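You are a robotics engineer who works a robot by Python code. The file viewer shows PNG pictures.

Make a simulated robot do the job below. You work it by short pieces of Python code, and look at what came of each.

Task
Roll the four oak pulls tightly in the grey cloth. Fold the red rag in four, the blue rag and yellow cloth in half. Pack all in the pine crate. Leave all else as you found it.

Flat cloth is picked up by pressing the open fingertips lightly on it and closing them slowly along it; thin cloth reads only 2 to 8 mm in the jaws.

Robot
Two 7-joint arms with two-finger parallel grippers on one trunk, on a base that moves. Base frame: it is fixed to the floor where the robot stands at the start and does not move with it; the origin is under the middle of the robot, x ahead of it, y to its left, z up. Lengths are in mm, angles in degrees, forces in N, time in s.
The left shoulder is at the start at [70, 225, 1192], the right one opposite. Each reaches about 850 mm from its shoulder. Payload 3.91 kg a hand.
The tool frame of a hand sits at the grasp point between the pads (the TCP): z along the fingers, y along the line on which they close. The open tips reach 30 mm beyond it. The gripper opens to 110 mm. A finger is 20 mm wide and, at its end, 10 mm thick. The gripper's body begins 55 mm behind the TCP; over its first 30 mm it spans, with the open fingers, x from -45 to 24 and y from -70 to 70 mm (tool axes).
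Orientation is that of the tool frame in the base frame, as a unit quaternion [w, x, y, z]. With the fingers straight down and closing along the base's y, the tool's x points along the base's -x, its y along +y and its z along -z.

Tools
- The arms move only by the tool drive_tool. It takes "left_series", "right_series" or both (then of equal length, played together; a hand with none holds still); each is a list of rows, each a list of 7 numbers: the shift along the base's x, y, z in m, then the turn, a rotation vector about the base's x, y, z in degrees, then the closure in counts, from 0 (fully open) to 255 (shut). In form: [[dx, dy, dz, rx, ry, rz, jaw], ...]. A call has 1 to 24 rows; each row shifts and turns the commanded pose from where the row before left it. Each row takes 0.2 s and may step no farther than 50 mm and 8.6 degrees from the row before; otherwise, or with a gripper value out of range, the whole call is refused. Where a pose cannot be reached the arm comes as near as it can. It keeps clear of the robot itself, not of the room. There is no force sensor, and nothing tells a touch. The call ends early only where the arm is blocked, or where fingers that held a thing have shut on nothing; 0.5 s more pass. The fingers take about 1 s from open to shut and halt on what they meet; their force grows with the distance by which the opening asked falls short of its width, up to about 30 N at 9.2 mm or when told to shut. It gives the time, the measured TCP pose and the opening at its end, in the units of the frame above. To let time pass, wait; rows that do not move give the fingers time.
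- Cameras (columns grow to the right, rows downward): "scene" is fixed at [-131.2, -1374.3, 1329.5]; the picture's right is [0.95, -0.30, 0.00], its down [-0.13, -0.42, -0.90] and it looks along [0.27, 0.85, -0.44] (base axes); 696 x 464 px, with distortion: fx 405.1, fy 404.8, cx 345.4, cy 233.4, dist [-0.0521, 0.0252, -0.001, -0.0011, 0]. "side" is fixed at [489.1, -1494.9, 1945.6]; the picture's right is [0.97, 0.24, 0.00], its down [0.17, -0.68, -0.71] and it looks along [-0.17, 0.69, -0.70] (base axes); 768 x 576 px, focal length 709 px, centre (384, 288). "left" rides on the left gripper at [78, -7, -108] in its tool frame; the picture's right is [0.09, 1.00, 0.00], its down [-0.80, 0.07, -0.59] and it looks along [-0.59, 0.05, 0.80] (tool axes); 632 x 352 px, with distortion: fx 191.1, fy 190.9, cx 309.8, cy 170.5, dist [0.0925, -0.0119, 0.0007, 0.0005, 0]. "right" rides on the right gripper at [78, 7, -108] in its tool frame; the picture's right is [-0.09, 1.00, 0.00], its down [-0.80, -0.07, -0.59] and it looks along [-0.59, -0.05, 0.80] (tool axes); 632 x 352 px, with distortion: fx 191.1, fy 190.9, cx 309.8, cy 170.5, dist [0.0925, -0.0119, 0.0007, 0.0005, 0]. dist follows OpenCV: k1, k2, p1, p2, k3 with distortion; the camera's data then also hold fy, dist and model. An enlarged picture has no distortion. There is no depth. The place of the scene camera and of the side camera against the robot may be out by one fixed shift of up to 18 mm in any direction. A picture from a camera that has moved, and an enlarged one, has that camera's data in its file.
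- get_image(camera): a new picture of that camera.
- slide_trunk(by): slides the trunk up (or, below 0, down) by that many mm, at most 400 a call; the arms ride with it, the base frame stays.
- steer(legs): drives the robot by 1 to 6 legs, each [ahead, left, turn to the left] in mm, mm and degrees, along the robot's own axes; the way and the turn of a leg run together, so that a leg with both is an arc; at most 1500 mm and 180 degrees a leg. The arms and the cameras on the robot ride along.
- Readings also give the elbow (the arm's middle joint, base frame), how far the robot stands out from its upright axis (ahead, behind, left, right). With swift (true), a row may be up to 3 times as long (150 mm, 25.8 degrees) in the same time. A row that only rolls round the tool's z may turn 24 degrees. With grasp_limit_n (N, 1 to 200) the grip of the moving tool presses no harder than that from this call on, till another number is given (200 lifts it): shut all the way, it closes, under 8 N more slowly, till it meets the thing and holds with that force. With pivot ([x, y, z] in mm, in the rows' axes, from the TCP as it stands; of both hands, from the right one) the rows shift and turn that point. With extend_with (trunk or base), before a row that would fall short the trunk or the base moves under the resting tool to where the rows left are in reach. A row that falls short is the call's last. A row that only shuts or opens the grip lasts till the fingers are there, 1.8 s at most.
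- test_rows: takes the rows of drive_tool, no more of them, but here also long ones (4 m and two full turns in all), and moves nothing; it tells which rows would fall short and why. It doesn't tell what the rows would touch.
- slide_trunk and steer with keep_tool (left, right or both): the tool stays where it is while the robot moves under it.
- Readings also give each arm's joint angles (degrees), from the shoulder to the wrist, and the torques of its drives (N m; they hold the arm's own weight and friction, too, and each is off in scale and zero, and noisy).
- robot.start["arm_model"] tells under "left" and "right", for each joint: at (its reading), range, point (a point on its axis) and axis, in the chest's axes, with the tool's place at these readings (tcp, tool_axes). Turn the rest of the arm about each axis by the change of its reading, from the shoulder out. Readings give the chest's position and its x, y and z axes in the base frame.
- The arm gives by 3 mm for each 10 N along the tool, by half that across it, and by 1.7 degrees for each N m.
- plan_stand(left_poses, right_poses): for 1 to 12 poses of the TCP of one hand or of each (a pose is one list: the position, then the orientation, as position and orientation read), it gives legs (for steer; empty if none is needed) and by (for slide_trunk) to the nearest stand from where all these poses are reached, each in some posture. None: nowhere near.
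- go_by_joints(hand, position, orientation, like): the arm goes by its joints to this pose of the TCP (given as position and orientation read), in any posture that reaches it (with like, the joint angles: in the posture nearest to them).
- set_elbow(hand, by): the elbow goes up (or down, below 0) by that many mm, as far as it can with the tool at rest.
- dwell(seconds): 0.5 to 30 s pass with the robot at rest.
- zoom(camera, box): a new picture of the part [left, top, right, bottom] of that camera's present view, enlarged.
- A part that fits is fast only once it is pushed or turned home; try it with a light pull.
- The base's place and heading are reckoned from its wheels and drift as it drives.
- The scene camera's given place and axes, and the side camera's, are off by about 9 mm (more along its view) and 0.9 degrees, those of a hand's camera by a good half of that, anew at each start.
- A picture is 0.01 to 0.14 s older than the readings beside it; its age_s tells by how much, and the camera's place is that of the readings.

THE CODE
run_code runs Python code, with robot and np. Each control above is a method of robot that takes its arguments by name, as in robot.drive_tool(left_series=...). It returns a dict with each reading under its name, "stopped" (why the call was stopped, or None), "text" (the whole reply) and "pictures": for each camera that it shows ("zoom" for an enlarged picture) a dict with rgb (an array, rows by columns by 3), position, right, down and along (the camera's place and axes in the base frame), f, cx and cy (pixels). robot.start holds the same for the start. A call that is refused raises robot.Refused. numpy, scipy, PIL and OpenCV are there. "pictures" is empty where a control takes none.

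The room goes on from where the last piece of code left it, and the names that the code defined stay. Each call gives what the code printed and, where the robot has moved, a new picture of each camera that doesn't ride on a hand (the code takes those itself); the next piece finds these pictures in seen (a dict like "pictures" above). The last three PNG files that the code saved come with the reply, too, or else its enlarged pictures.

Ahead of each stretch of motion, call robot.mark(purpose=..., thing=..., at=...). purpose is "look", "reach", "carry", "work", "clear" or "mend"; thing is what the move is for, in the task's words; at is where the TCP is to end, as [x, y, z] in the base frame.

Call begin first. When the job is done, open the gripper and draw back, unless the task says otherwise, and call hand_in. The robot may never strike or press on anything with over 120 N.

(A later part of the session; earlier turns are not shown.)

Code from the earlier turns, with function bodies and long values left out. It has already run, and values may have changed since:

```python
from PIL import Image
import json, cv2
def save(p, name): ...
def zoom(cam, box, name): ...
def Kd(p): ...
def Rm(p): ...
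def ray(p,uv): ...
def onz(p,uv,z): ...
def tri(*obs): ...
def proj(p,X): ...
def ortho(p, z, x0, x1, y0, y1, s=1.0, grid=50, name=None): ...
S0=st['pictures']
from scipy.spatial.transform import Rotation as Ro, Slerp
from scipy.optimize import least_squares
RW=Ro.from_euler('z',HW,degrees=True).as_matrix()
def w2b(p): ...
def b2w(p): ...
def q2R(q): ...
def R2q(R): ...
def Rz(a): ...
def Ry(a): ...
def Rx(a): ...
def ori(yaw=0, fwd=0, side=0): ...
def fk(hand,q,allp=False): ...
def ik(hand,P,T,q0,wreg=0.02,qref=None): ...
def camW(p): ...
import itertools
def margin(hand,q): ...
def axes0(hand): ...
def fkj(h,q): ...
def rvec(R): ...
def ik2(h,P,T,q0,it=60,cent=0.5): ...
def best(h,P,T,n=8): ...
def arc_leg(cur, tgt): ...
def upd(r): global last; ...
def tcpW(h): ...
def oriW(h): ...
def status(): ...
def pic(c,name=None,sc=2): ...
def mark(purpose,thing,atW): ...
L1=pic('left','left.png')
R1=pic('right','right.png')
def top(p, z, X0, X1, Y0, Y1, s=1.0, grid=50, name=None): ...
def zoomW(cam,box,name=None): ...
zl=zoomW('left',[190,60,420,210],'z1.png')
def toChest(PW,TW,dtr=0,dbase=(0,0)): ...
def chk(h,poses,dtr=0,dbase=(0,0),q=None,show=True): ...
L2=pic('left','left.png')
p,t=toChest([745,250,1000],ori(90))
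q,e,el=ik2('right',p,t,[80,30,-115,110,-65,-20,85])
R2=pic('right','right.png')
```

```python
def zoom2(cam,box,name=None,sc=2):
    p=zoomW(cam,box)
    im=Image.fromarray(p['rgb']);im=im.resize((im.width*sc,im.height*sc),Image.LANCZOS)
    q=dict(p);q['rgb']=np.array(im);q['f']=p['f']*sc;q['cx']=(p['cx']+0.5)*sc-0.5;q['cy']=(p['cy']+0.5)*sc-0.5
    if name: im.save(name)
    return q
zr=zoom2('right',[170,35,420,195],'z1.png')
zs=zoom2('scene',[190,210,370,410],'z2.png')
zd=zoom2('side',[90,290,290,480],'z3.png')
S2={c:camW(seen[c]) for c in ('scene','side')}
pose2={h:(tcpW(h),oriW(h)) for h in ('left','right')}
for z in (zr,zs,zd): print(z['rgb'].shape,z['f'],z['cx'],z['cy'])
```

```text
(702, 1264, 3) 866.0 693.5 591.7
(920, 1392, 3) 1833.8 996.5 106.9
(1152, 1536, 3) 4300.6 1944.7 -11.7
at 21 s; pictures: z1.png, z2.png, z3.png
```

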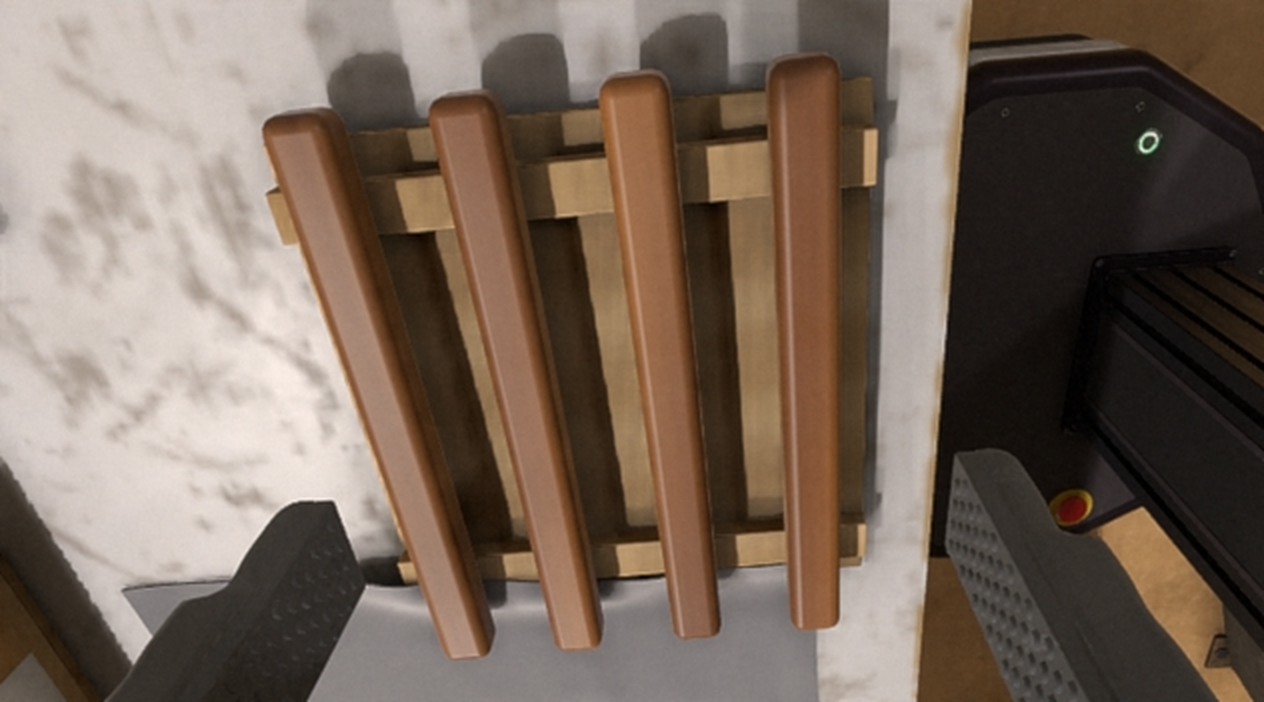

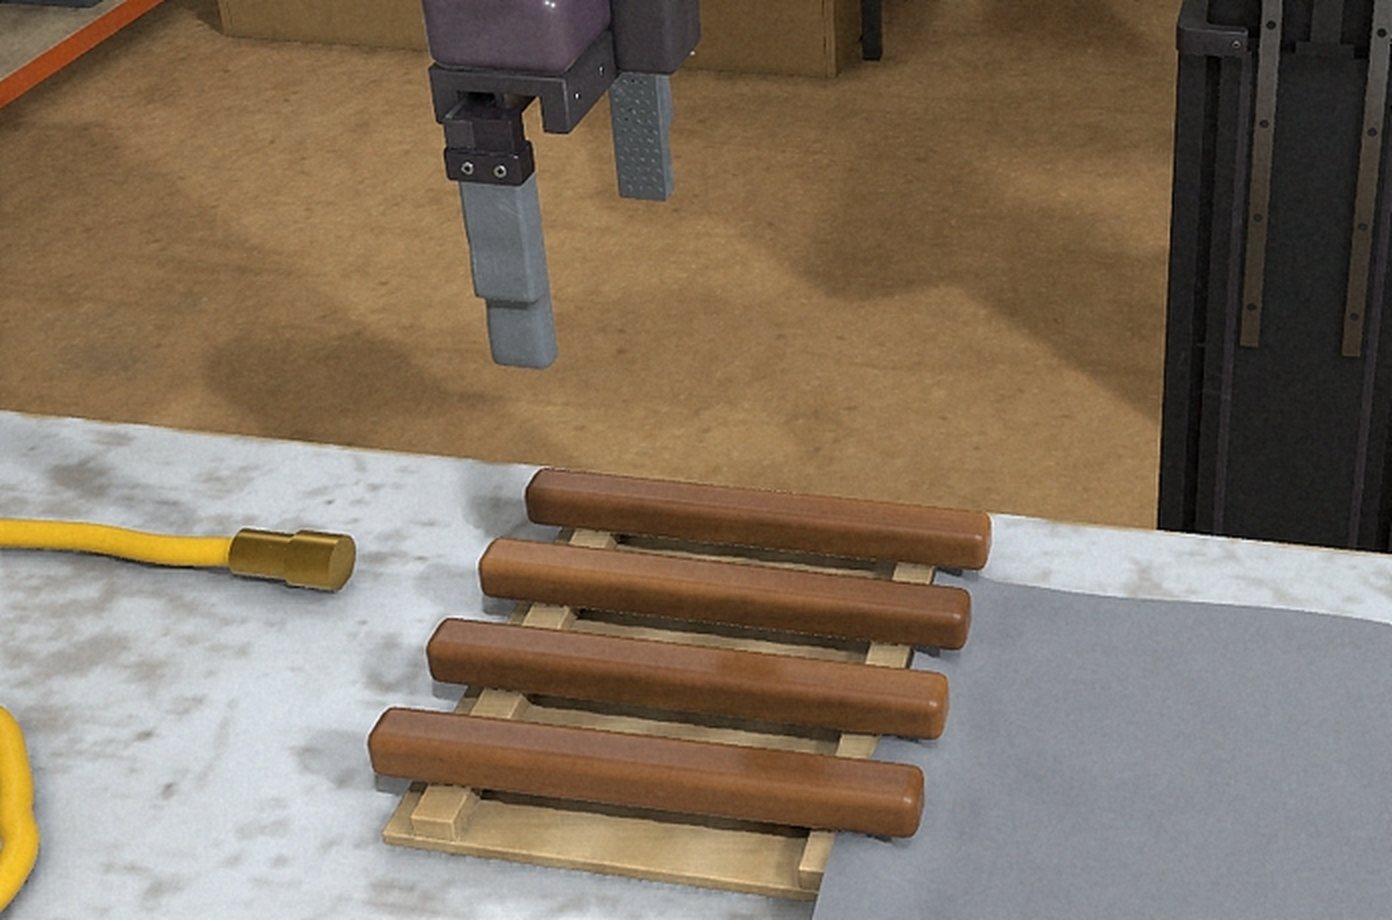

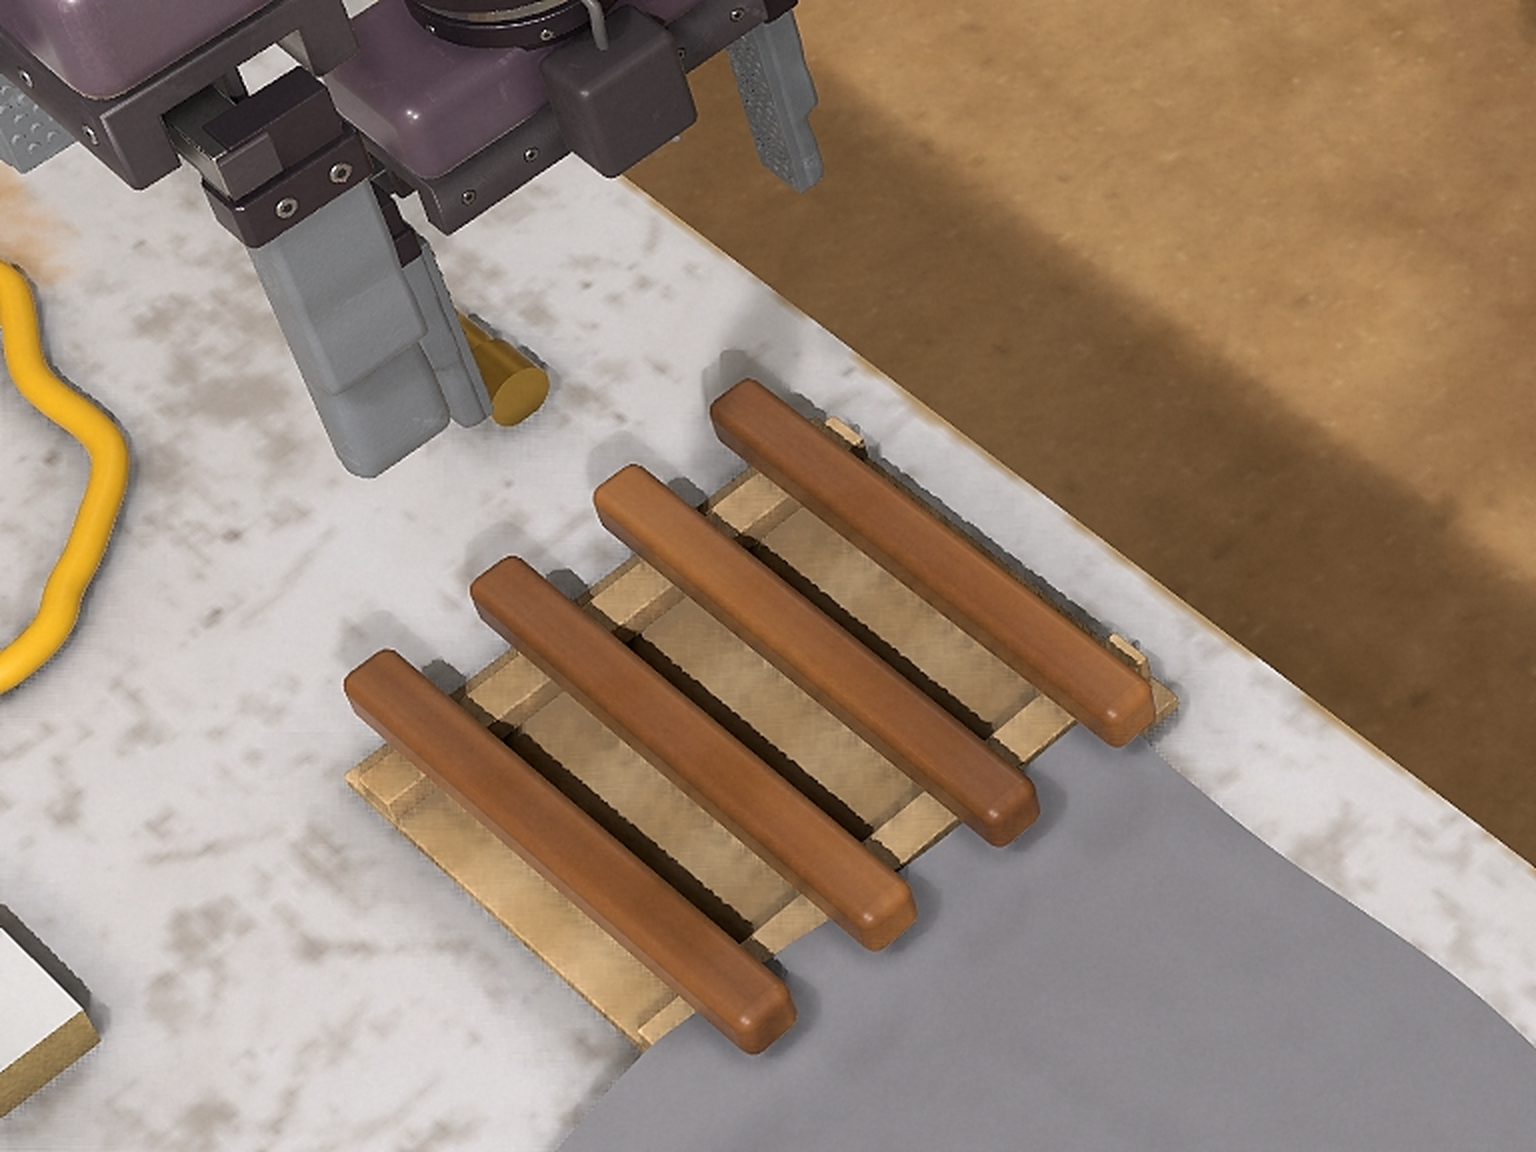

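```python
CAL={c:np.zeros(6) for c in ('left','right','scene','side')}
def cal(p,c,C=None):
    v=(CAL if C is None else C)[c];R=Rm(p);q=dict(p)
    q['position']=np.array(p['position'])+R.T@v[:3]
    R2_=Ro.from_rotvec(np.radians(v[3:])).as_matrix()@R
    q['right'],q['down'],q['along']=R2_;return q
def proj_f(p,X):
    K,d=Kd(p);c=(np.atleast_2d(X)-p['position'])@Rm(p).T
    a=c[:,0]/c[:,2];b=c[:,1]/c[:,2];r2=a*a+b*b;k=1+d[0]*r2+d[1]*r2*r2+d[4]*r2**3
    return np.stack([(a*k+2*d[2]*a*b+d[3]*(r2+2*a*a))*K[0,0]+K[0,2],(b*k+d[2]*(r2+2*b*b)+2*d[3]*a*b)*K[1,1]+K[1,2]],1)
def onz_v(p,uv,z):
    K,d=Kd(p);n=cv2.undistortPointsIter(np.array(uv,float).reshape(-1,1,2),K,d,None,None,(3,30,1e-8))[:,0]
    v=np.c_[n,np.ones(len(n))]@Rm(p);o=np.array(p['position'])
    return o+v*((z-o[2])/v[:,2])[:,None]
def match_plane(A,B,z,box,half=22,search=28,step=22,thr=0.72):
    (pa,ca),(pb,cb)=A,B;X0,X1,Y0,Y1=box;qa,qb=cal(pa,ca),cal(pb,cb)
    ims=[]
    for q in (qa,qb):
        im=top(q,z,X0,X1,Y0,Y1,1.0,grid=0);g=cv2.cvtColor(im,cv2.COLOR_RGB2GRAY).astype(np.float32)
        hsv=cv2.cvtColor(im,cv2.COLOR_RGB2HSV);ok=(g>115)&(hsv[...,1]<75)
        ims.append((cv2.GaussianBlur(g,(0,0),1.3)-cv2.GaussianBlur(g,(0,0),8),ok))
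    out=[];H,Wd=ims[0][0].shape;m=half+search
    for i in range(m,H-m,step):
        for j in range(m,Wd-m,step):
            if ims[0][1][i-half-4:i+half+4,j-half-4:j+half+4].mean()<0.995: continue
            t=ims[0][0][i-half:i+half+1,j-half:j+half+1]
            if t.std()<1.5: continue
            r=cv2.matchTemplate(ims[1][0][i-m:i+m+1,j-m:j+m+1],t,cv2.TM_CCOEFF_NORMED)
            _,mx,_,(a,b)=cv2.minMaxLoc(r)
            if mx<thr or a in(0,2*search) or b in (0,2*search): continue
            da=(r[b,a-1]-r[b,a+1])/(2*(r[b,a-1]-2*mx+r[b,a+1]));db=(r[b-1,a]-r[b+1,a])/(2*(r[b-1,a]-2*mx+r[b+1,a]))
            i2=i+b+db-search;j2=j+a+da-search
            if ims[1][1][int(i2)-half:int(i2)+half,int(j2)-half:int(j2)+half].mean()<0.99: continue
            out.append(np.r_[proj_f(qa,np.array([X1-i,Y1-j,z]))[0],proj_f(qb,np.array([X1-i2,Y1-j2,z]))[0]])
    return np.array(out)
V={'L1':(L1,'left'),'L2':(L2,'left'),'R1':(R1,'right'),'R2':(R2,'right'),'sc':(camW(S0['scene']),'scene'),'sd':(camW(S0['side']),'side')}
M={}
for a,b in itertools.combinations(V,2):
    m=match_plane(V[a],V[b],797,(600,1400,-300,1300))
    if len(m): M[a,b]=m;d=onz_v(V[b][0],m[:,2:],797)-onz_v(V[a][0],m[:,:2],797);print(a,b,len(m),np.round(np.median(d,0),1),np.round(d.std(0),1))
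def tool(pose,v): return pose[0]+pose[1]@np.array(v,float)
pr,pl=pose2['right'],pose2['left']
KN=[(zs,'scene',(520,366),tool(pr,(0,-64,30))),(zs,'scene',(643,199),tool(pr,(0,55,30))),
    (zd,'side',(786,179),tool(pr,(0,55,30))),(zd,'side',(407,451),tool(pl,(0,64,30))),
    (zr,'right',(334,502),tool(pr,(10,-55,30))),(zr,'right',(365,583),tool(pr,(-10,-55,30))),(zr,'right',(953,455),tool(pr,(10,55,30))),(zr,'right',(947,540),tool(pr,(-10,55,30)))]
for p,c,uv,X in KN: print(c,uv,np.round(proj_f(p,X)[0]))
```

```text
L1 L2 328 [-1.3 -0.2  0. ] [3.8 4.1 0. ]
L1 R1 34 [ 16.4 -14.8   0. ] [ 9.7 13.8  0. ]
L1 R2 24 [18.9  4.3  0. ] [1.1 0.5 0. ]
L1 sc 49 [ -3.1 -17.3   0. ] [6.7 4.5 0. ]
L1 sd 65 [-11.5 -19.9   0. ] [4.9 1.3 0. ]
L2 R1 33 [ 17.2 -12.4   0. ] [ 7.4 15.8  0. ]
L2 R2 24 [20.8  5.3  0. ] [1.1 0.5 0. ]
L2 sc 51 [ -1.2 -16.3   0. ] [7.3 5.2 0. ]
L2 sd 70 [ -9.3 -18.9   0. ] [5.1 2.4 0. ]
R1 R2 11 [ 3.1 21.1  0. ] [ 0.6 16.4  0. ]
R1 sc 22 [-19.1   3.6   0. ] [7.3 7.6 0. ]
R1 sd 18 [-22.5   2.4   0. ] [ 1.4 10.5  0. ]
R2 sc 22 [-20.  -21.1   0. ] [3.1 4.1 0. ]
R2 sd 4 [-26.6 -19.7   0. ] [0.2 0.7 0. ]
sc sd 120 [-10.  -3.   0.] [2.8 2.9 0. ]
scene (520, 366) [544. 382.]
scene (643, 199) [652. 209.]
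side (786, 179) [761. 232.]
side (407, 451) [448. 519.]
right (334, 502) [388. 469.]
right (365, 583) [418. 561.]
right (953, 455) [1014.  419.]
right (947, 540) [1000.  519.]
at 21 s; pictures: none, as the robot has not moved
```

```python
zl2=zoom2('left',[200,100,440,200],'z1.png')
CAMS=['left','right','scene','side']
def run_ba(M,V,KN,PT=(),zprior=(797,30),verbose=True,extra=None):
    def unpack(x): return {c:x[6*i:6*i+6] for i,c in enumerate(CAMS)},x[24]
    def f(x,parts=False):
        C,z=unpack(x);R={}
        for (a,b),m in M.items():
            qa,qb=cal(V[a][0],V[a][1],C),cal(V[b][0],V[b][1],C)
            Pa,Pb=onz_v(qa,m[:,:2],z),onz_v(qb,m[:,2:],z)
            sg=np.zeros(len(m))
            for q,P in ((qa,Pa),(qb,Pb)):
                d=np.linalg.norm(P-q['position'],axis=1);sg+=(0.3*d/q['f']*d/(q['position'][2]-z))**2
            R[a,b]=((Pa-Pb)[:,:2]/np.sqrt(sg+0.5)[:,None]).ravel()*min(1,np.sqrt(25/len(m)))
        k=[]
        for p,c,uv,X in KN:
            q=cal(p,c,C);d=np.linalg.norm(X-q['position']);k+=list((proj_f(q,X)[0]-uv)*d/q['f']/(0.4 if c in('left','right') else 0.8))
        R['kn']=np.array(k);k=[]
        for obs in PT:
            k+=list(np.array(tri(*[(cal(p,c,C),uv) for p,c,uv in obs])[1])/1.0)
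        R['pt']=np.array(k)
        R['pr']=np.r_[np.concatenate([C[c]/np.array([6,6,6,.6,.6,.6] if c in('left','right') else [20,20,20,1.5,1.5,1.5]) for c in CAMS]),(z-zprior[0])/zprior[1]]
        return R if parts else np.concatenate(list(R.values()))
    s=least_squares(f,np.r_[np.concatenate([CAL[c] for c in CAMS]),zprior[0]],loss='soft_l1',f_scale=1.5)
    C,z=unpack(s.x);cov=np.linalg.inv(s.jac.T@s.jac)
    if verbose:
        for c in CAMS: print(c,np.round(C[c],2))
        print('z',round(z,2),'+-',np.sqrt(cov[24,24]).round(2))
        R=f(s.x,True);print({k:round(float(np.median(np.abs(v))),2) for k,v in R.items() if len(v)});print(np.round(R['kn'],1))
    return C,z
C,zt=run_ba(M,V,KN)
print(proj_f(zl2,np.array([tool(pl,v) for v in ((10,-55,30),(-10,-55,30),(10,55,30),(-10,55,30))])))
```

```text
left [-6.56 -0.58 -3.09  0.62 -0.34 -0.15]
right [ 9.24 -4.37 -2.97 -0.19 -0.41  0.07]
scene [25.17 13.21  7.8  -0.84  1.8   0.75]
side [2.401e+01 1.128e+01 1.606e+01 2.000e-02 1.440e+00 7.600e-01]
z 801.2 +- 0.59
{('L1', 'L2'): 0.06, ('L1', 'R1'): 0.63, ('L1', 'R2'): 0.12, ('L1', 'sc'): 0.18, ('L1', 'sd'): 0.12, ('L2', 'R1'): 0.59, ('L2', 'R2'): 0.21, ('L2', 'sc'): 0.24, ('L2', 'sd'): 0.2, ('R1', 'R2'): 0.4, ('R1', 'sc'): 0.37, ('R1', 'sd'): 0.3, ('R2', 'sc'): 0.3, ('R2', 'sd'): 0.32, ('sc', 'sd'): 0.09, 'kn': 1.81, 'pr': 0.56}
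[ 0.4 -0.5  0.  -0.4 -2.1 -0.2 -0.2 -2.2  0.7 -2.2  1.9  1.9 -2.3 -1.7
 -4.3  3.1]
[[210.40613447 240.99917998]
 [226.1822554  361.46775528]
 [964.83482673 303.80886753]
 [926.23273744 415.65744222]]
at 21 s; pictures: z1.png
```

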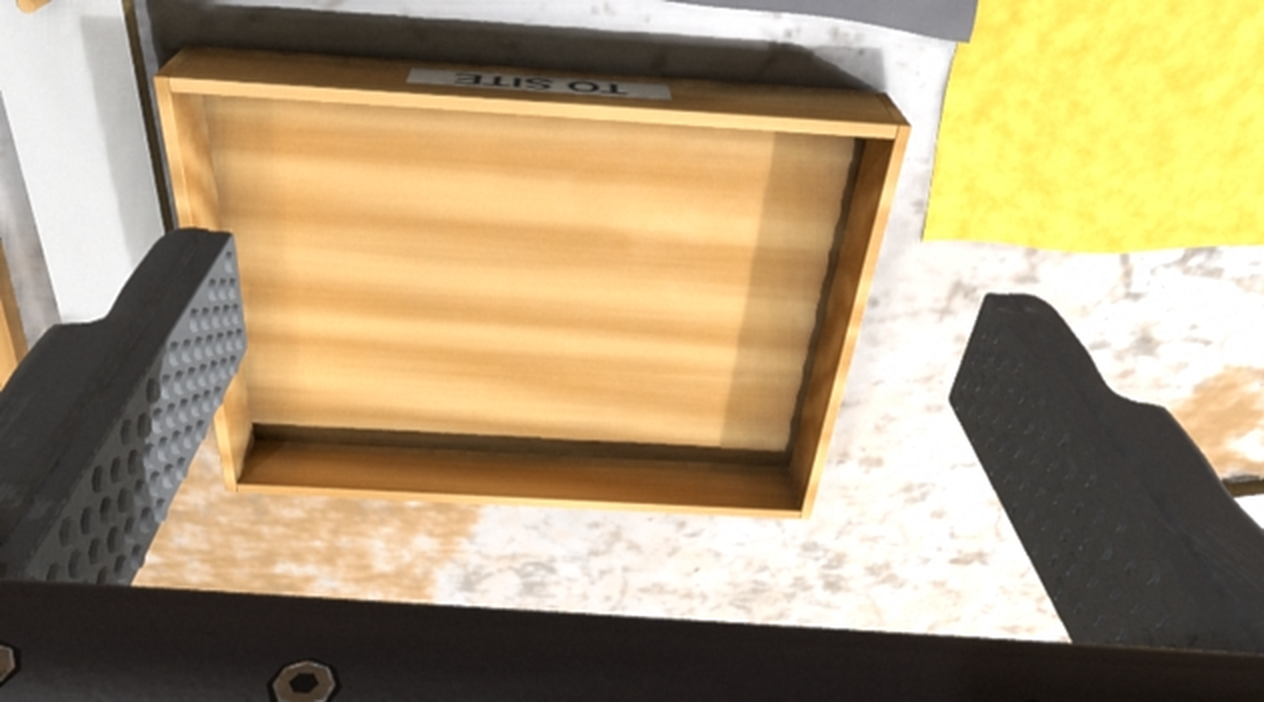

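```python
KN=KN[:4]+[(zr,'right',(334,502),tool(pr,(9.3,-55,30))),(zr,'right',(365,583),tool(pr,(-9.3,-55,30))),(zr,'right',(953,455),tool(pr,(9.3,55,30))),(zr,'right',(947,540),tool(pr,(-9.3,55,30))),
 (zl2,'left',(233,233),tool(pl,(9.3,-55,30))),(zl2,'left',(246,352),tool(pl,(-9.3,-55,30))),(zl2,'left',(986,294),tool(pl,(9.3,55,30))),(zl2,'left',(949,400),tool(pl,(-9.3,55,30)))]
CAL.update(C)
V['zr']=(zr,'right');V['zl']=(zl2,'left');V['zs']=(zs,'scene');V['zd']=(zd,'side')
M={}
for a,b in itertools.combinations(V,2):
    if V[a][1]==V[b][1] and V[a][1] in('scene','side'): continue
    m=match_plane(V[a],V[b],zt,(600,1400,-300,1300),search=8)
    if len(m)>2: M[a,b]=m
C,zt=run_ba(M,V,KN);CAL.update(C)
top(cal(zr,'right'),zt+32,620,900,130,430,3.2,grid=20,name='o1.png')
top(cal(V['sd'][0],'side'),zt+2,600,1100,100,800,1.7,name='o2.png')
top(cal(L2,'left'),zt+2,750,1400,100,1400,1.0,name='o3.png');
```

```text
left [-4.16  0.36 -0.64  0.51 -0.23 -0.12]
right [ 8.68 -4.15 -2.58 -0.26 -0.49  0.14]
scene [26.72 15.17  5.72 -0.93  1.85  0.82]
side [25.95  7.94 12.22  0.17  1.46  0.81]
z 799.34 +- 0.6
{('L1', 'L2'): 0.05, ('L1', 'R1'): 0.34, ('L1', 'R2'): 0.2, ('L1', 'sc'): 0.15, ('L1', 'sd'): 0.21, ('L1', 'zr'): 0.18, ('L1', 'zl'): 0.88, ('L1', 'zd'): 0.31, ('L2', 'R1'): 0.26, ('L2', 'R2'): 0.22, ('L2', 'sc'): 0.22, ('L2', 'sd'): 0.13, ('L2', 'zr'): 0.39, ('L2', 'zl'): 0.47, ('L2', 'zd'): 0.47, ('R1', 'R2'): 0.47, ('R1', 'sc'): 0.27, ('R1', 'sd'): 0.16, ('R1', 'zs'): 0.29, ('R1', 'zd'): 0.43, ('R2', 'sc'): 0.18, ('R2', 'sd'): 0.21, ('R2', 'zr'): 0.3, ('R2', 'zs'): 0.36, ('R2', 'zd'): 0.63, ('sc', 'sd'): 0.11, ('sc', 'zr'): 0.28, ('sc', 'zd'): 0.42, ('sd', 'zr'): 0.2, ('sd', 'zs'): 0.54, ('zr', 'zd'): 0.33, ('zs', 'zd'): 0.52, 'kn': 1.09, 'pr': 0.54}
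[-0.1 -2.4 -0.4 -1.8 -2.5 -1.1 -0.4 -1.6  1.8 -1.   1.8  0.1 -1.2 -0.1
 -3.   1.7  1.1  0.6  1.2 -2.1 -0.4  0.9 -0.6 -0. ]
at 21 s; pictures: o1.png, o2.png, o3.png
```

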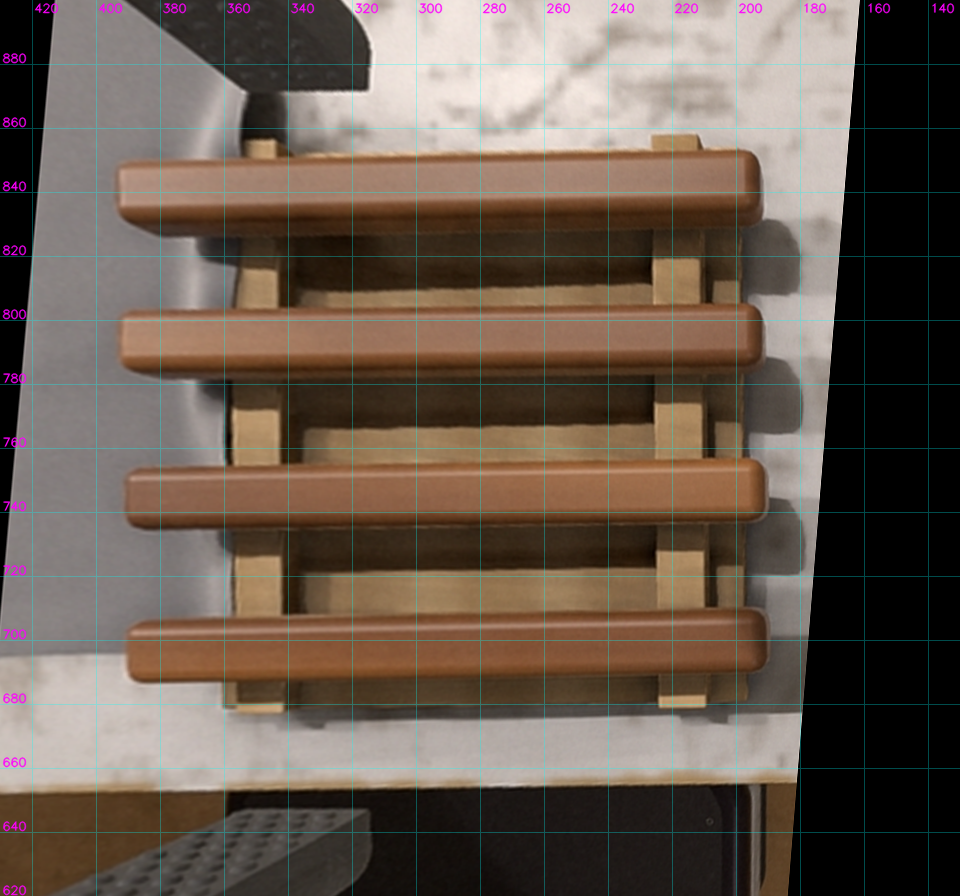

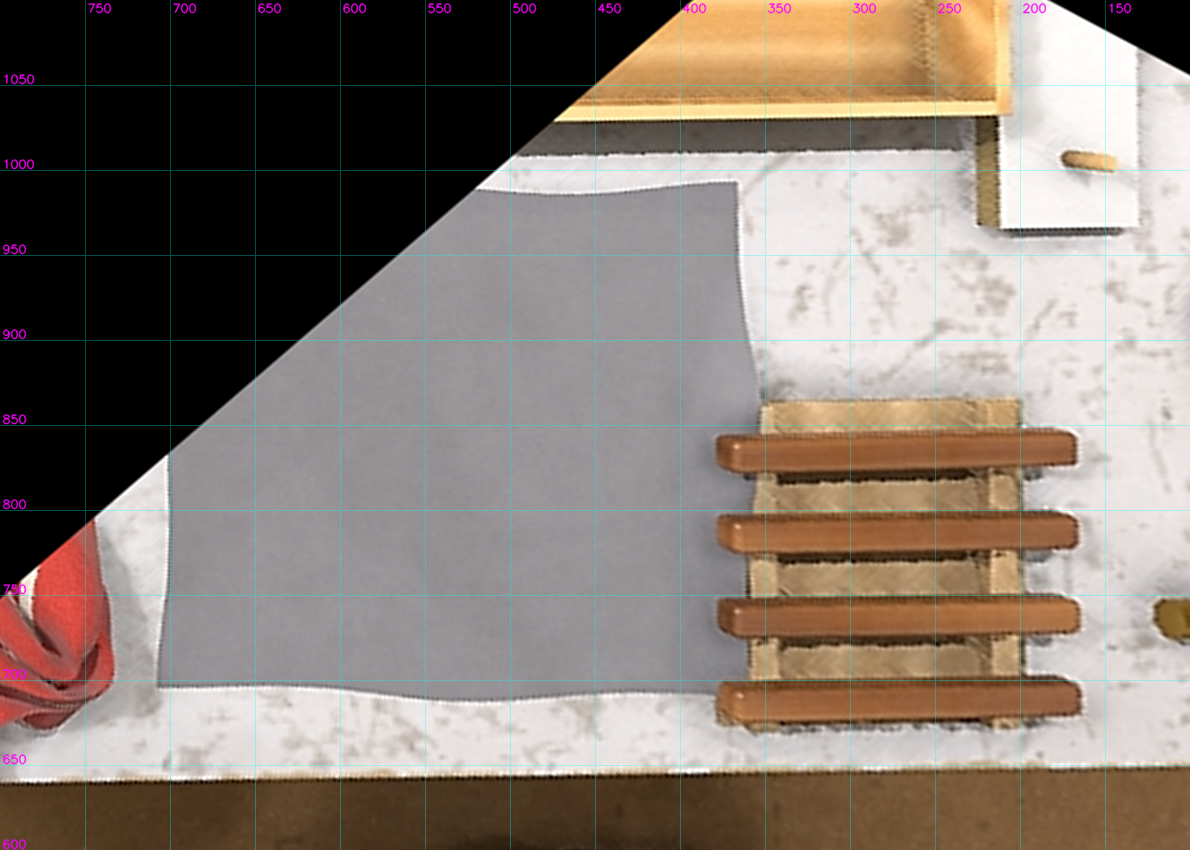

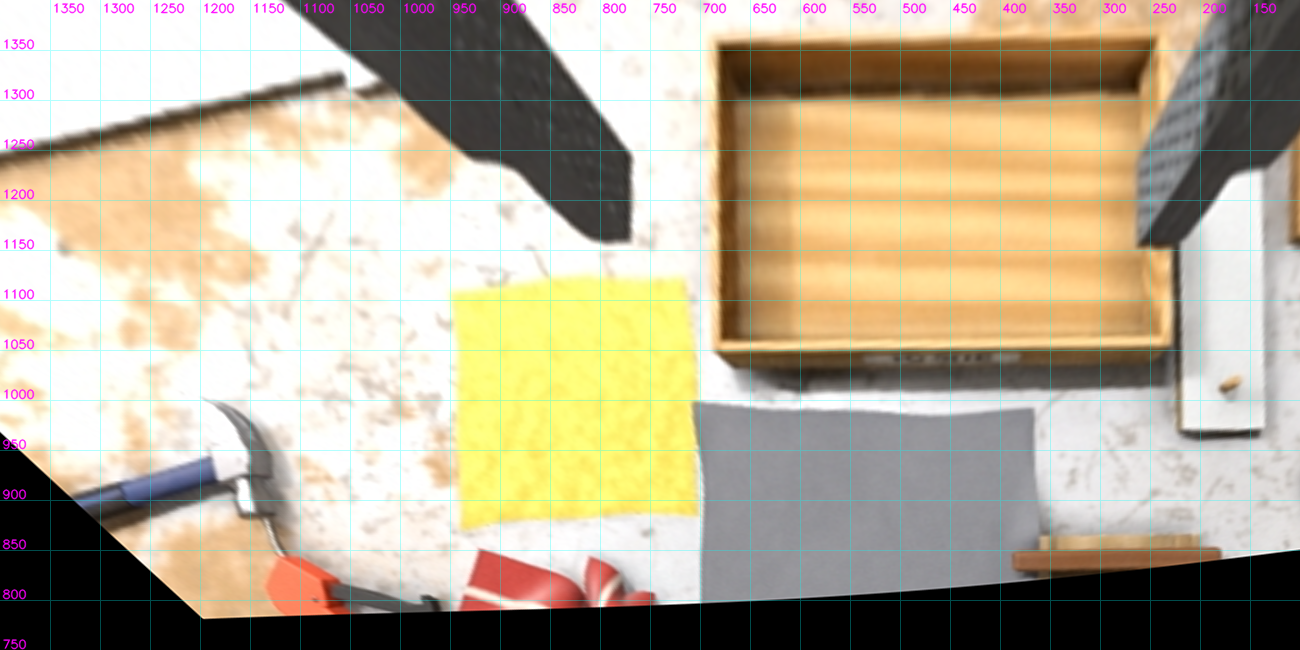

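```python
def draw(p,lines,name=None,im=None,col=(0,255,0)):
    im=np.array(p['rgb']).copy() if im is None else im
    for L in lines:
        uv=proj_f(p,np.array(L,float));cv2.polylines(im,[np.round(uv*8).astype(np.int32)],False,col,1,cv2.LINE_AA,3)
    if name: Image.fromarray(im).save(name)
    return im
def boxl(c,size,yaw=0):
    s=np.array(size)/2;R=Rz(yaw);P=lambda a,b,d:np.array(c)+R@(s*[a,b,d])
    L=[[P(-1,-1,d),P(1,-1,d),P(1,1,d),P(-1,1,d),P(-1,-1,d)] for d in(-1,1)]
    return L+[[P(a,b,-1),P(a,b,1)] for a in(-1,1) for b in (-1,1)]
lines=[]
for X in (697.5,745,792.5,840): lines+=boxl([X,290,zt+25],[20,200,20],0.9)
draw(cal(zr,'right'),lines,'z1.png');draw(cal(zs,'scene'),lines,'z2.png');draw(cal(zd,'side'),lines,'z3.png');
```

```text
at 21 s; pictures: z1.png, z2.png, z3.png
```

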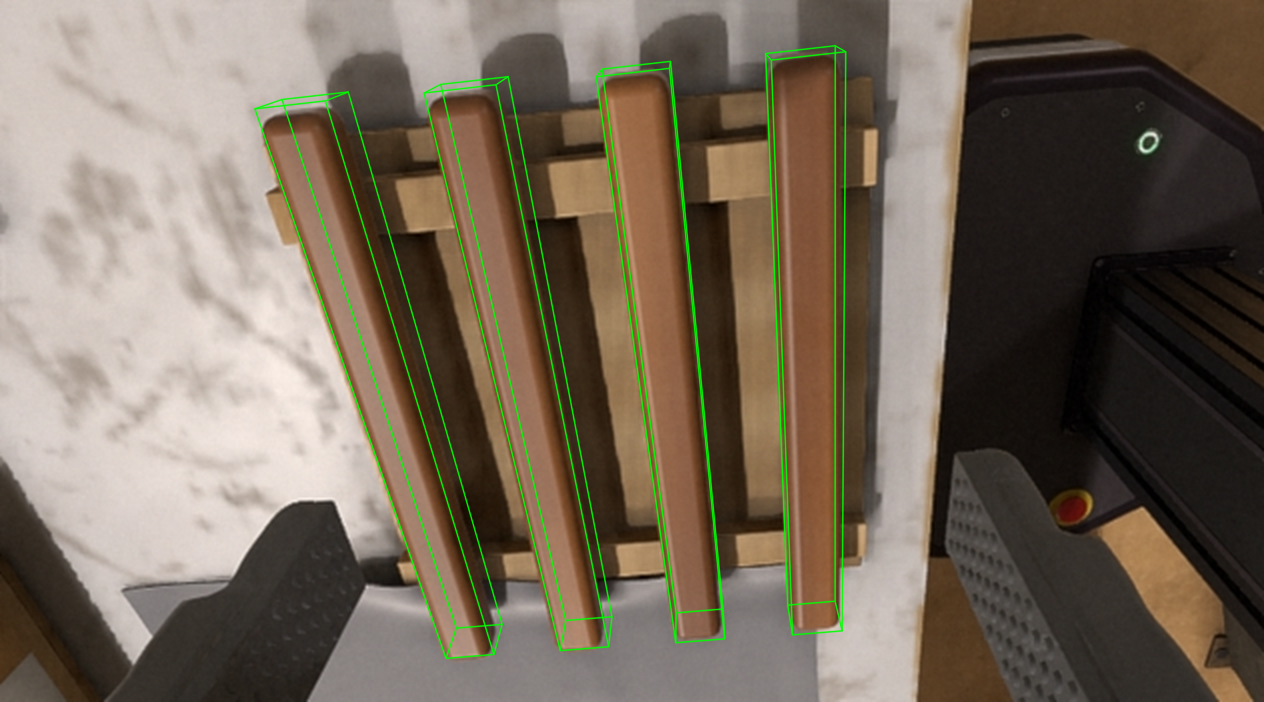

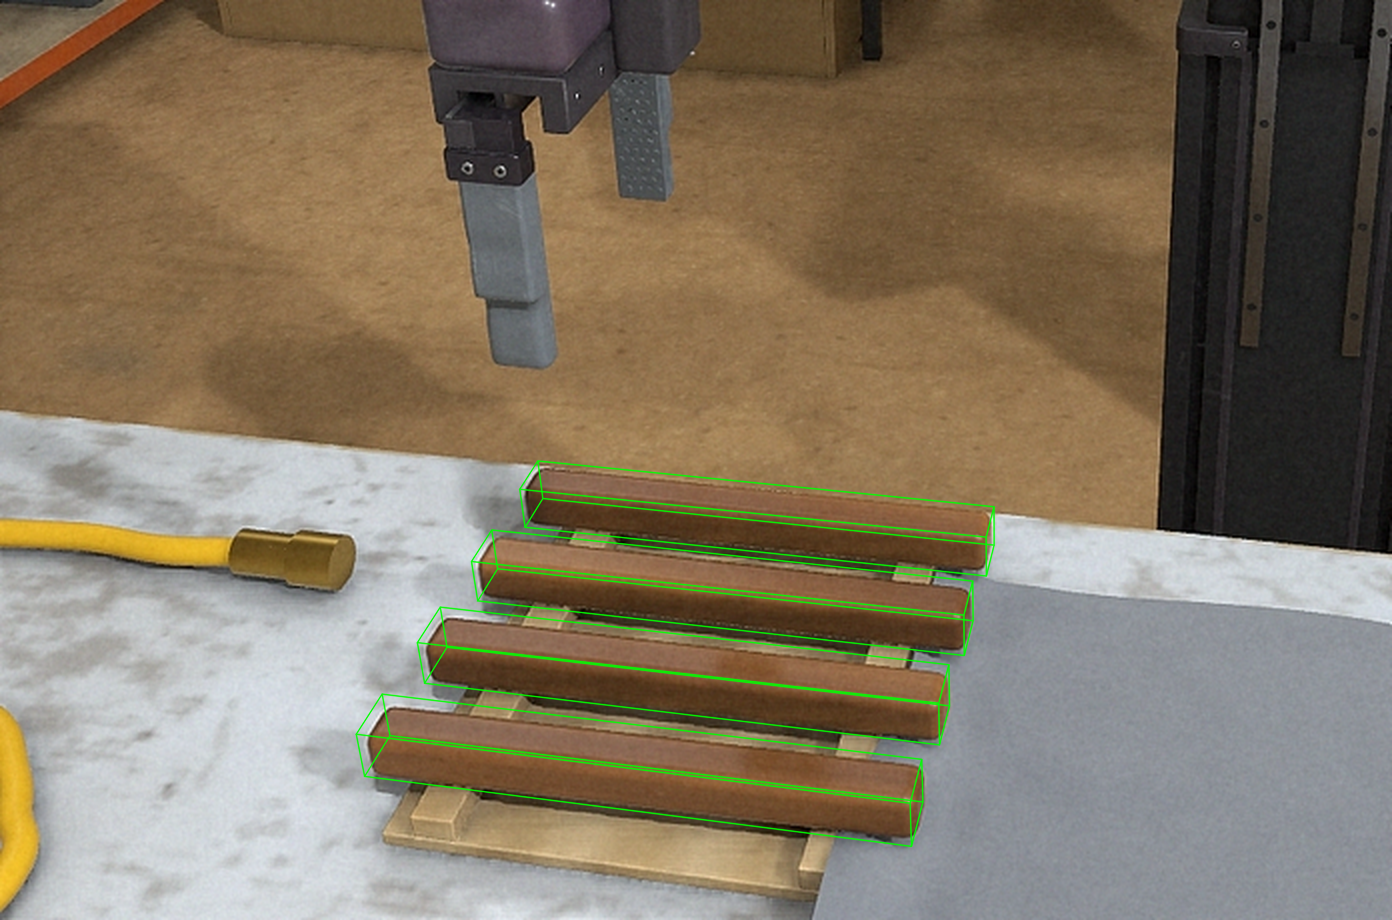

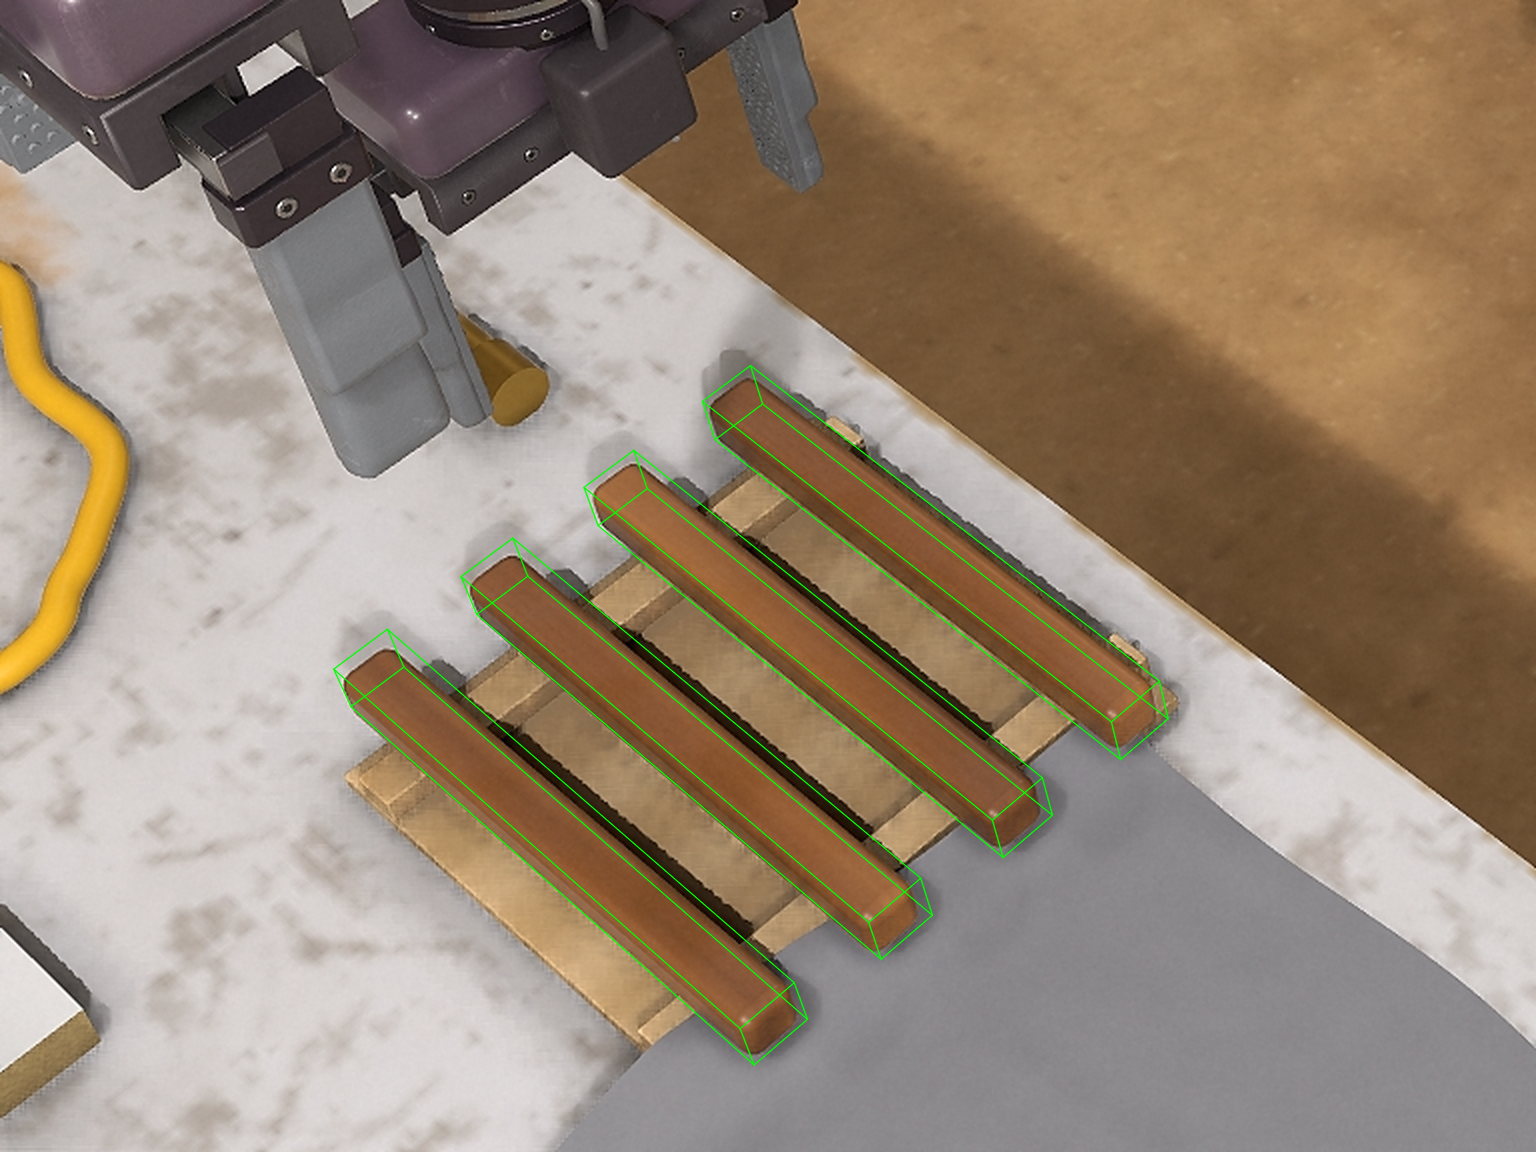

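```python
from scipy.interpolate import PchipInterpolator, CubicHermiteSpline
CMD={h:[tcpW(h),oriW(h),110.] for h in ('left','right')}
def cnt(w): return float(np.clip(255*(1-w/110.),0,255))
def sync(h): CMD[h][0]=tcpW(h);CMD[h][1]=oriW(h)
def smooth(ts,vals,N):
    vals=np.array(vals,float);d=PchipInterpolator(ts,vals,axis=0).derivative()(ts)
    d[0]*=0.4;d[-1]*=0.2
    return CubicHermiteSpline(ts,vals,d,axis=0)(np.arange(N+1))
def plan(h,wps,start=None):
    # wps: (n_rows, P or None, T or None, width or None)
    P,T,w=CMD[h] if start is None else start;T0=T;ts=[0];Ps=[P];Rs=[np.zeros(3)];ws=[w]
    for n,p,t,ww in wps:
        P=P if p is None else np.array(p,float);T=T if t is None else t;w=w if ww is None else ww
        ts.append(ts[-1]+n);Ps.append(P);Rs.append(Ro.from_matrix(T@T0.T).as_rotvec());ws.append(w)
    N=ts[-1];Pp=smooth(ts,Ps,N);Rr=smooth(ts,Rs,N);Wd=np.interp(np.arange(N+1),ts,ws)
    return [(Pp[i],Ro.from_rotvec(Rr[i]).as_matrix()@T0,Wd[i]) for i in range(N+1)]
def rows_of(tr):
    rows=[]
    for (p0,t0,_),(p1,t1,w) in zip(tr[:-1],tr[1:]):
        rows.append([float(x) for x in np.r_[w2b(p1-p0)/1000,w2b(np.degrees(Ro.from_matrix(t1@t0.T).as_rotvec()))]]+[int(round(cnt(w)))])
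    return rows
LOG=[]
def go(left=None,right=None,test=False,quiet=False,**kw):
    trs={h:(plan(h,w) if not isinstance(w,dict) else w['tr']) for h,w in (('left',left),('right',right)) if w is not None}
    N=max(len(t) for t in trs.values())
    for h in trs: trs[h]=trs[h]+[trs[h][-1]]*(N-len(trs[h]))
    R={h:rows_of(t) for h,t in trs.items()}
    for h,r in R.items():
        a=np.array(r);ms=np.linalg.norm(a[:,:3],axis=1).max()*1000;mr=np.linalg.norm(a[:,3:6],axis=1).max()
        if test: print(h,'rows',len(r),'max step %.1f mm %.1f deg'%(ms,mr))
        else: assert kw.get('swift') or (ms<=50 and mr<=8.6),(h,ms,mr)
    if test:
        for h in trs:
            q=np.array(last[h+'_joint angles']);mm=99;ee=0
            for P,T,w in trs[h][1:]:
                q,e,el=ik2(h,*toChest(P,T),q,it=14);mm=min(mm,margin(h,q));ee=max(ee,e)
            print('  own ik',h,'min margin %.0f max err %.1f'%(mm,ee),np.round(q))
        print(robot.test_rows(**{h+'_series':r[:24] for h,r in R.items()})['text']);return
    for i in range(0,N-1,24):
        upd(robot.drive_tool(**{h+'_series':r[i:i+24] for h,r in R.items()},**kw));LOG.append(last['text'])
        k=min(i+24,N-1)
        for h in trs: CMD[h]=list(trs[h][k])
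        if last['stopped'] or 'short' in last['text']:
            print('!!',last['text']);break
    if not quiet:
        for h in trs:
            print(h,'t',last['clock'],np.round(tcpW(h),1),'off',np.round(tcpW(h)-CMD[h][0],1),'rot',np.round(np.degrees(Ro.from_matrix(oriW(h)@CMD[h][1].T).as_rotvec()),1),'w',last[h+'_gripper_width'],'q',np.round(last[h+'_joint angles']).astype(int).tolist(),'tq',last[h+'_joint torques'])
ZT=799.5
mark('reach','oak pulls',[721.2,291,ZT+47])
wp=[(5,[721.2,291,ZT+90],ori(90.9),80),(4,[721.2,291,ZT+47],None,80)]
go(right=wp,test=True)
go(right=wp)
print(last['text'])
R3=pic('right');V['R3']=(R3,'right')
zr3=zoom2('right',[170,20,450,220],'z1.png')
```

```text
right rows 9 max step 29.5 mm 0.3 deg
  own ik right min margin 9 max err 0.0 [  59.   58. -102.  114.  -59.  -30.   48.]
every row is in reach
right t 22.9 [721.3 291.4 846.1] off [ 0.1  0.4 -0.4] rot [-0.1  0.1 -0.1] w 80.0 q [71, 55, -117, 115, -54, -27, 52] tq [14.04, 1.75, 4.96, 4.68, 0.13, 0.0, -0.1]
clock: 22.9
left_position: [32.9, -1040.9, 1327.8]
left_orientation: [0.001, 0.849, 0.529, 0.001]
left_gripper_width: 110.0
left_joint angles: [143.5, -11.2, -129.9, 63.9, -73.8, 68.0, 155.0]
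left_joint torques: [15.47, 7.88, 3.42, -7.58, -0.04, -0.1, 0.01]
left_elbow: [314.0, -891.0, 1559.0]
right_position: [-47.5, -776.5, 846.1]
right_orientation: [-0.001, 0.214, 0.977, 0.001]
right_gripper_width: 80.0
right_joint angles: [71.1, 55.2, -116.9, 115.1, -54.2, -27.0, 52.5]
right_joint torques: [14.04, 1.75, 4.96, 4.68, 0.13, 0.0, -0.1]
right_elbow: [-232.0, -613.0, 1263.0]
right joints allow a turn about the tool's z of: [120.0, -230.0]
trunk travel left (down, up): [-827.0, 113.0]
robot x, y, heading: [286.8, -594.2, -116.4]
stands out: [560.0, 260.0, 290.0, 540.0]
chest position: [284.8, -600.6, 1331.9]
chest axes: [[-0.4392, -0.8984, -0.0038], [0.8984, -0.4392, 0.0017], [-0.0032, -0.0026, 1.0]]
at 23 s; pictures: scene, side, z1.png
```

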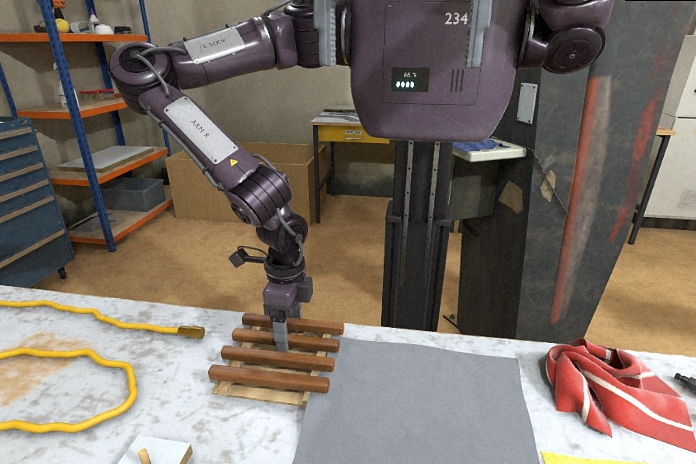

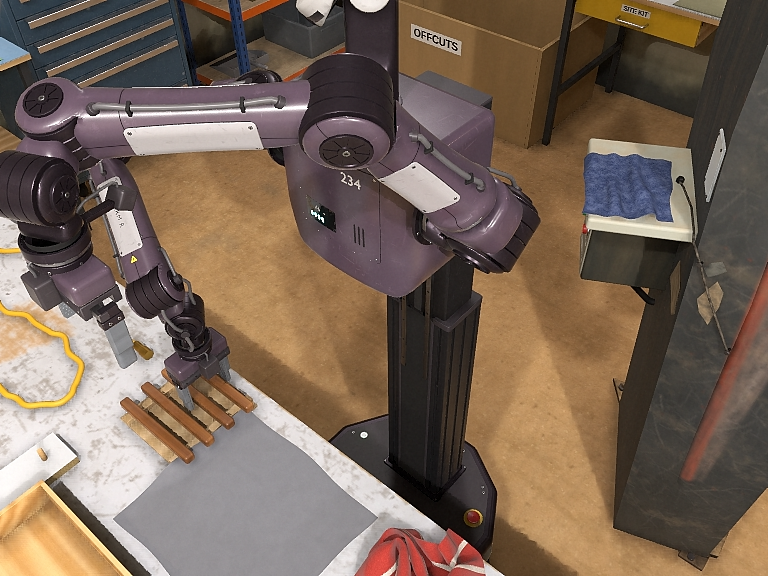

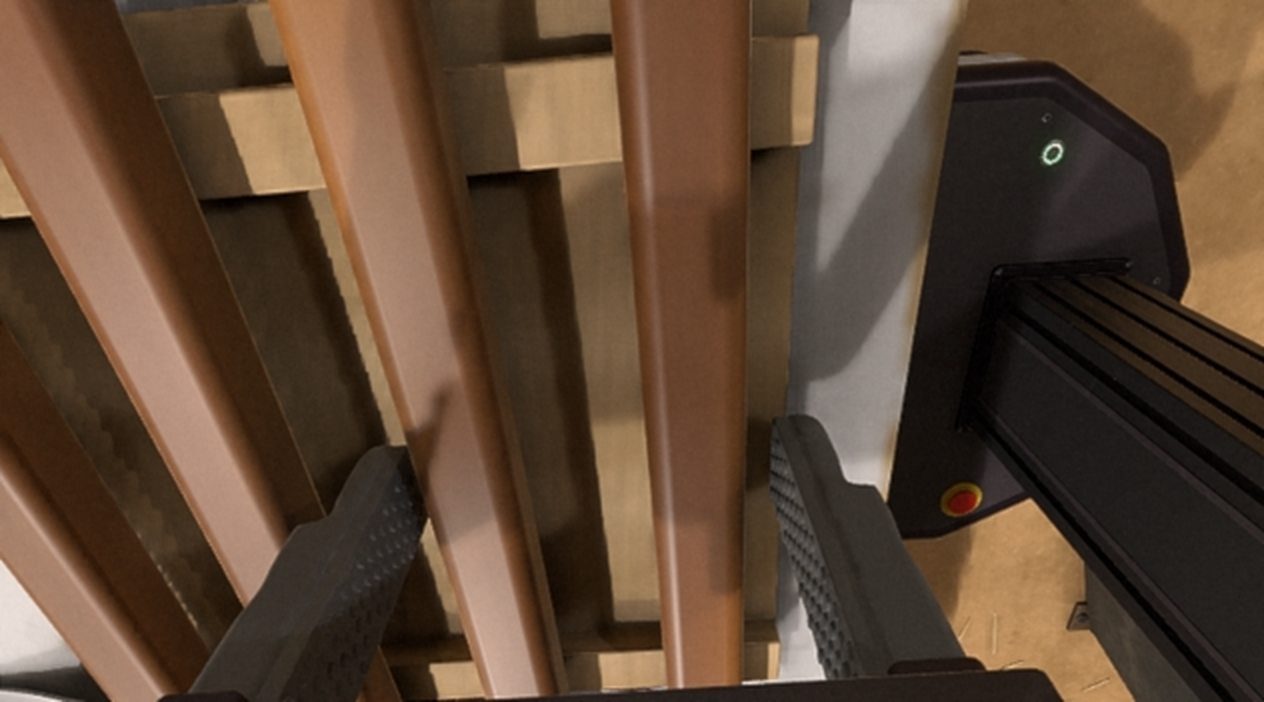

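```python
mark('reach','oak pulls',CMD['right'][0])
go(right=[(4,None,None,40),(1,None,None,0)])
zr3=zoom2('right',[170,20,450,220],'z1.png')
```

```text
right t 29.3 [720.7 291.1 846.8] off [-0.5  0.1  0.3] rot [ 0.2 -0.1 -0.2] w 39.2 q [71, 56, -117, 115, -54, -27, 52] tq [13.89, 1.41, 5.15, 4.54, -0.06, -0.37, 0.1]
at 30 s; pictures: scene, side, z1.png
```

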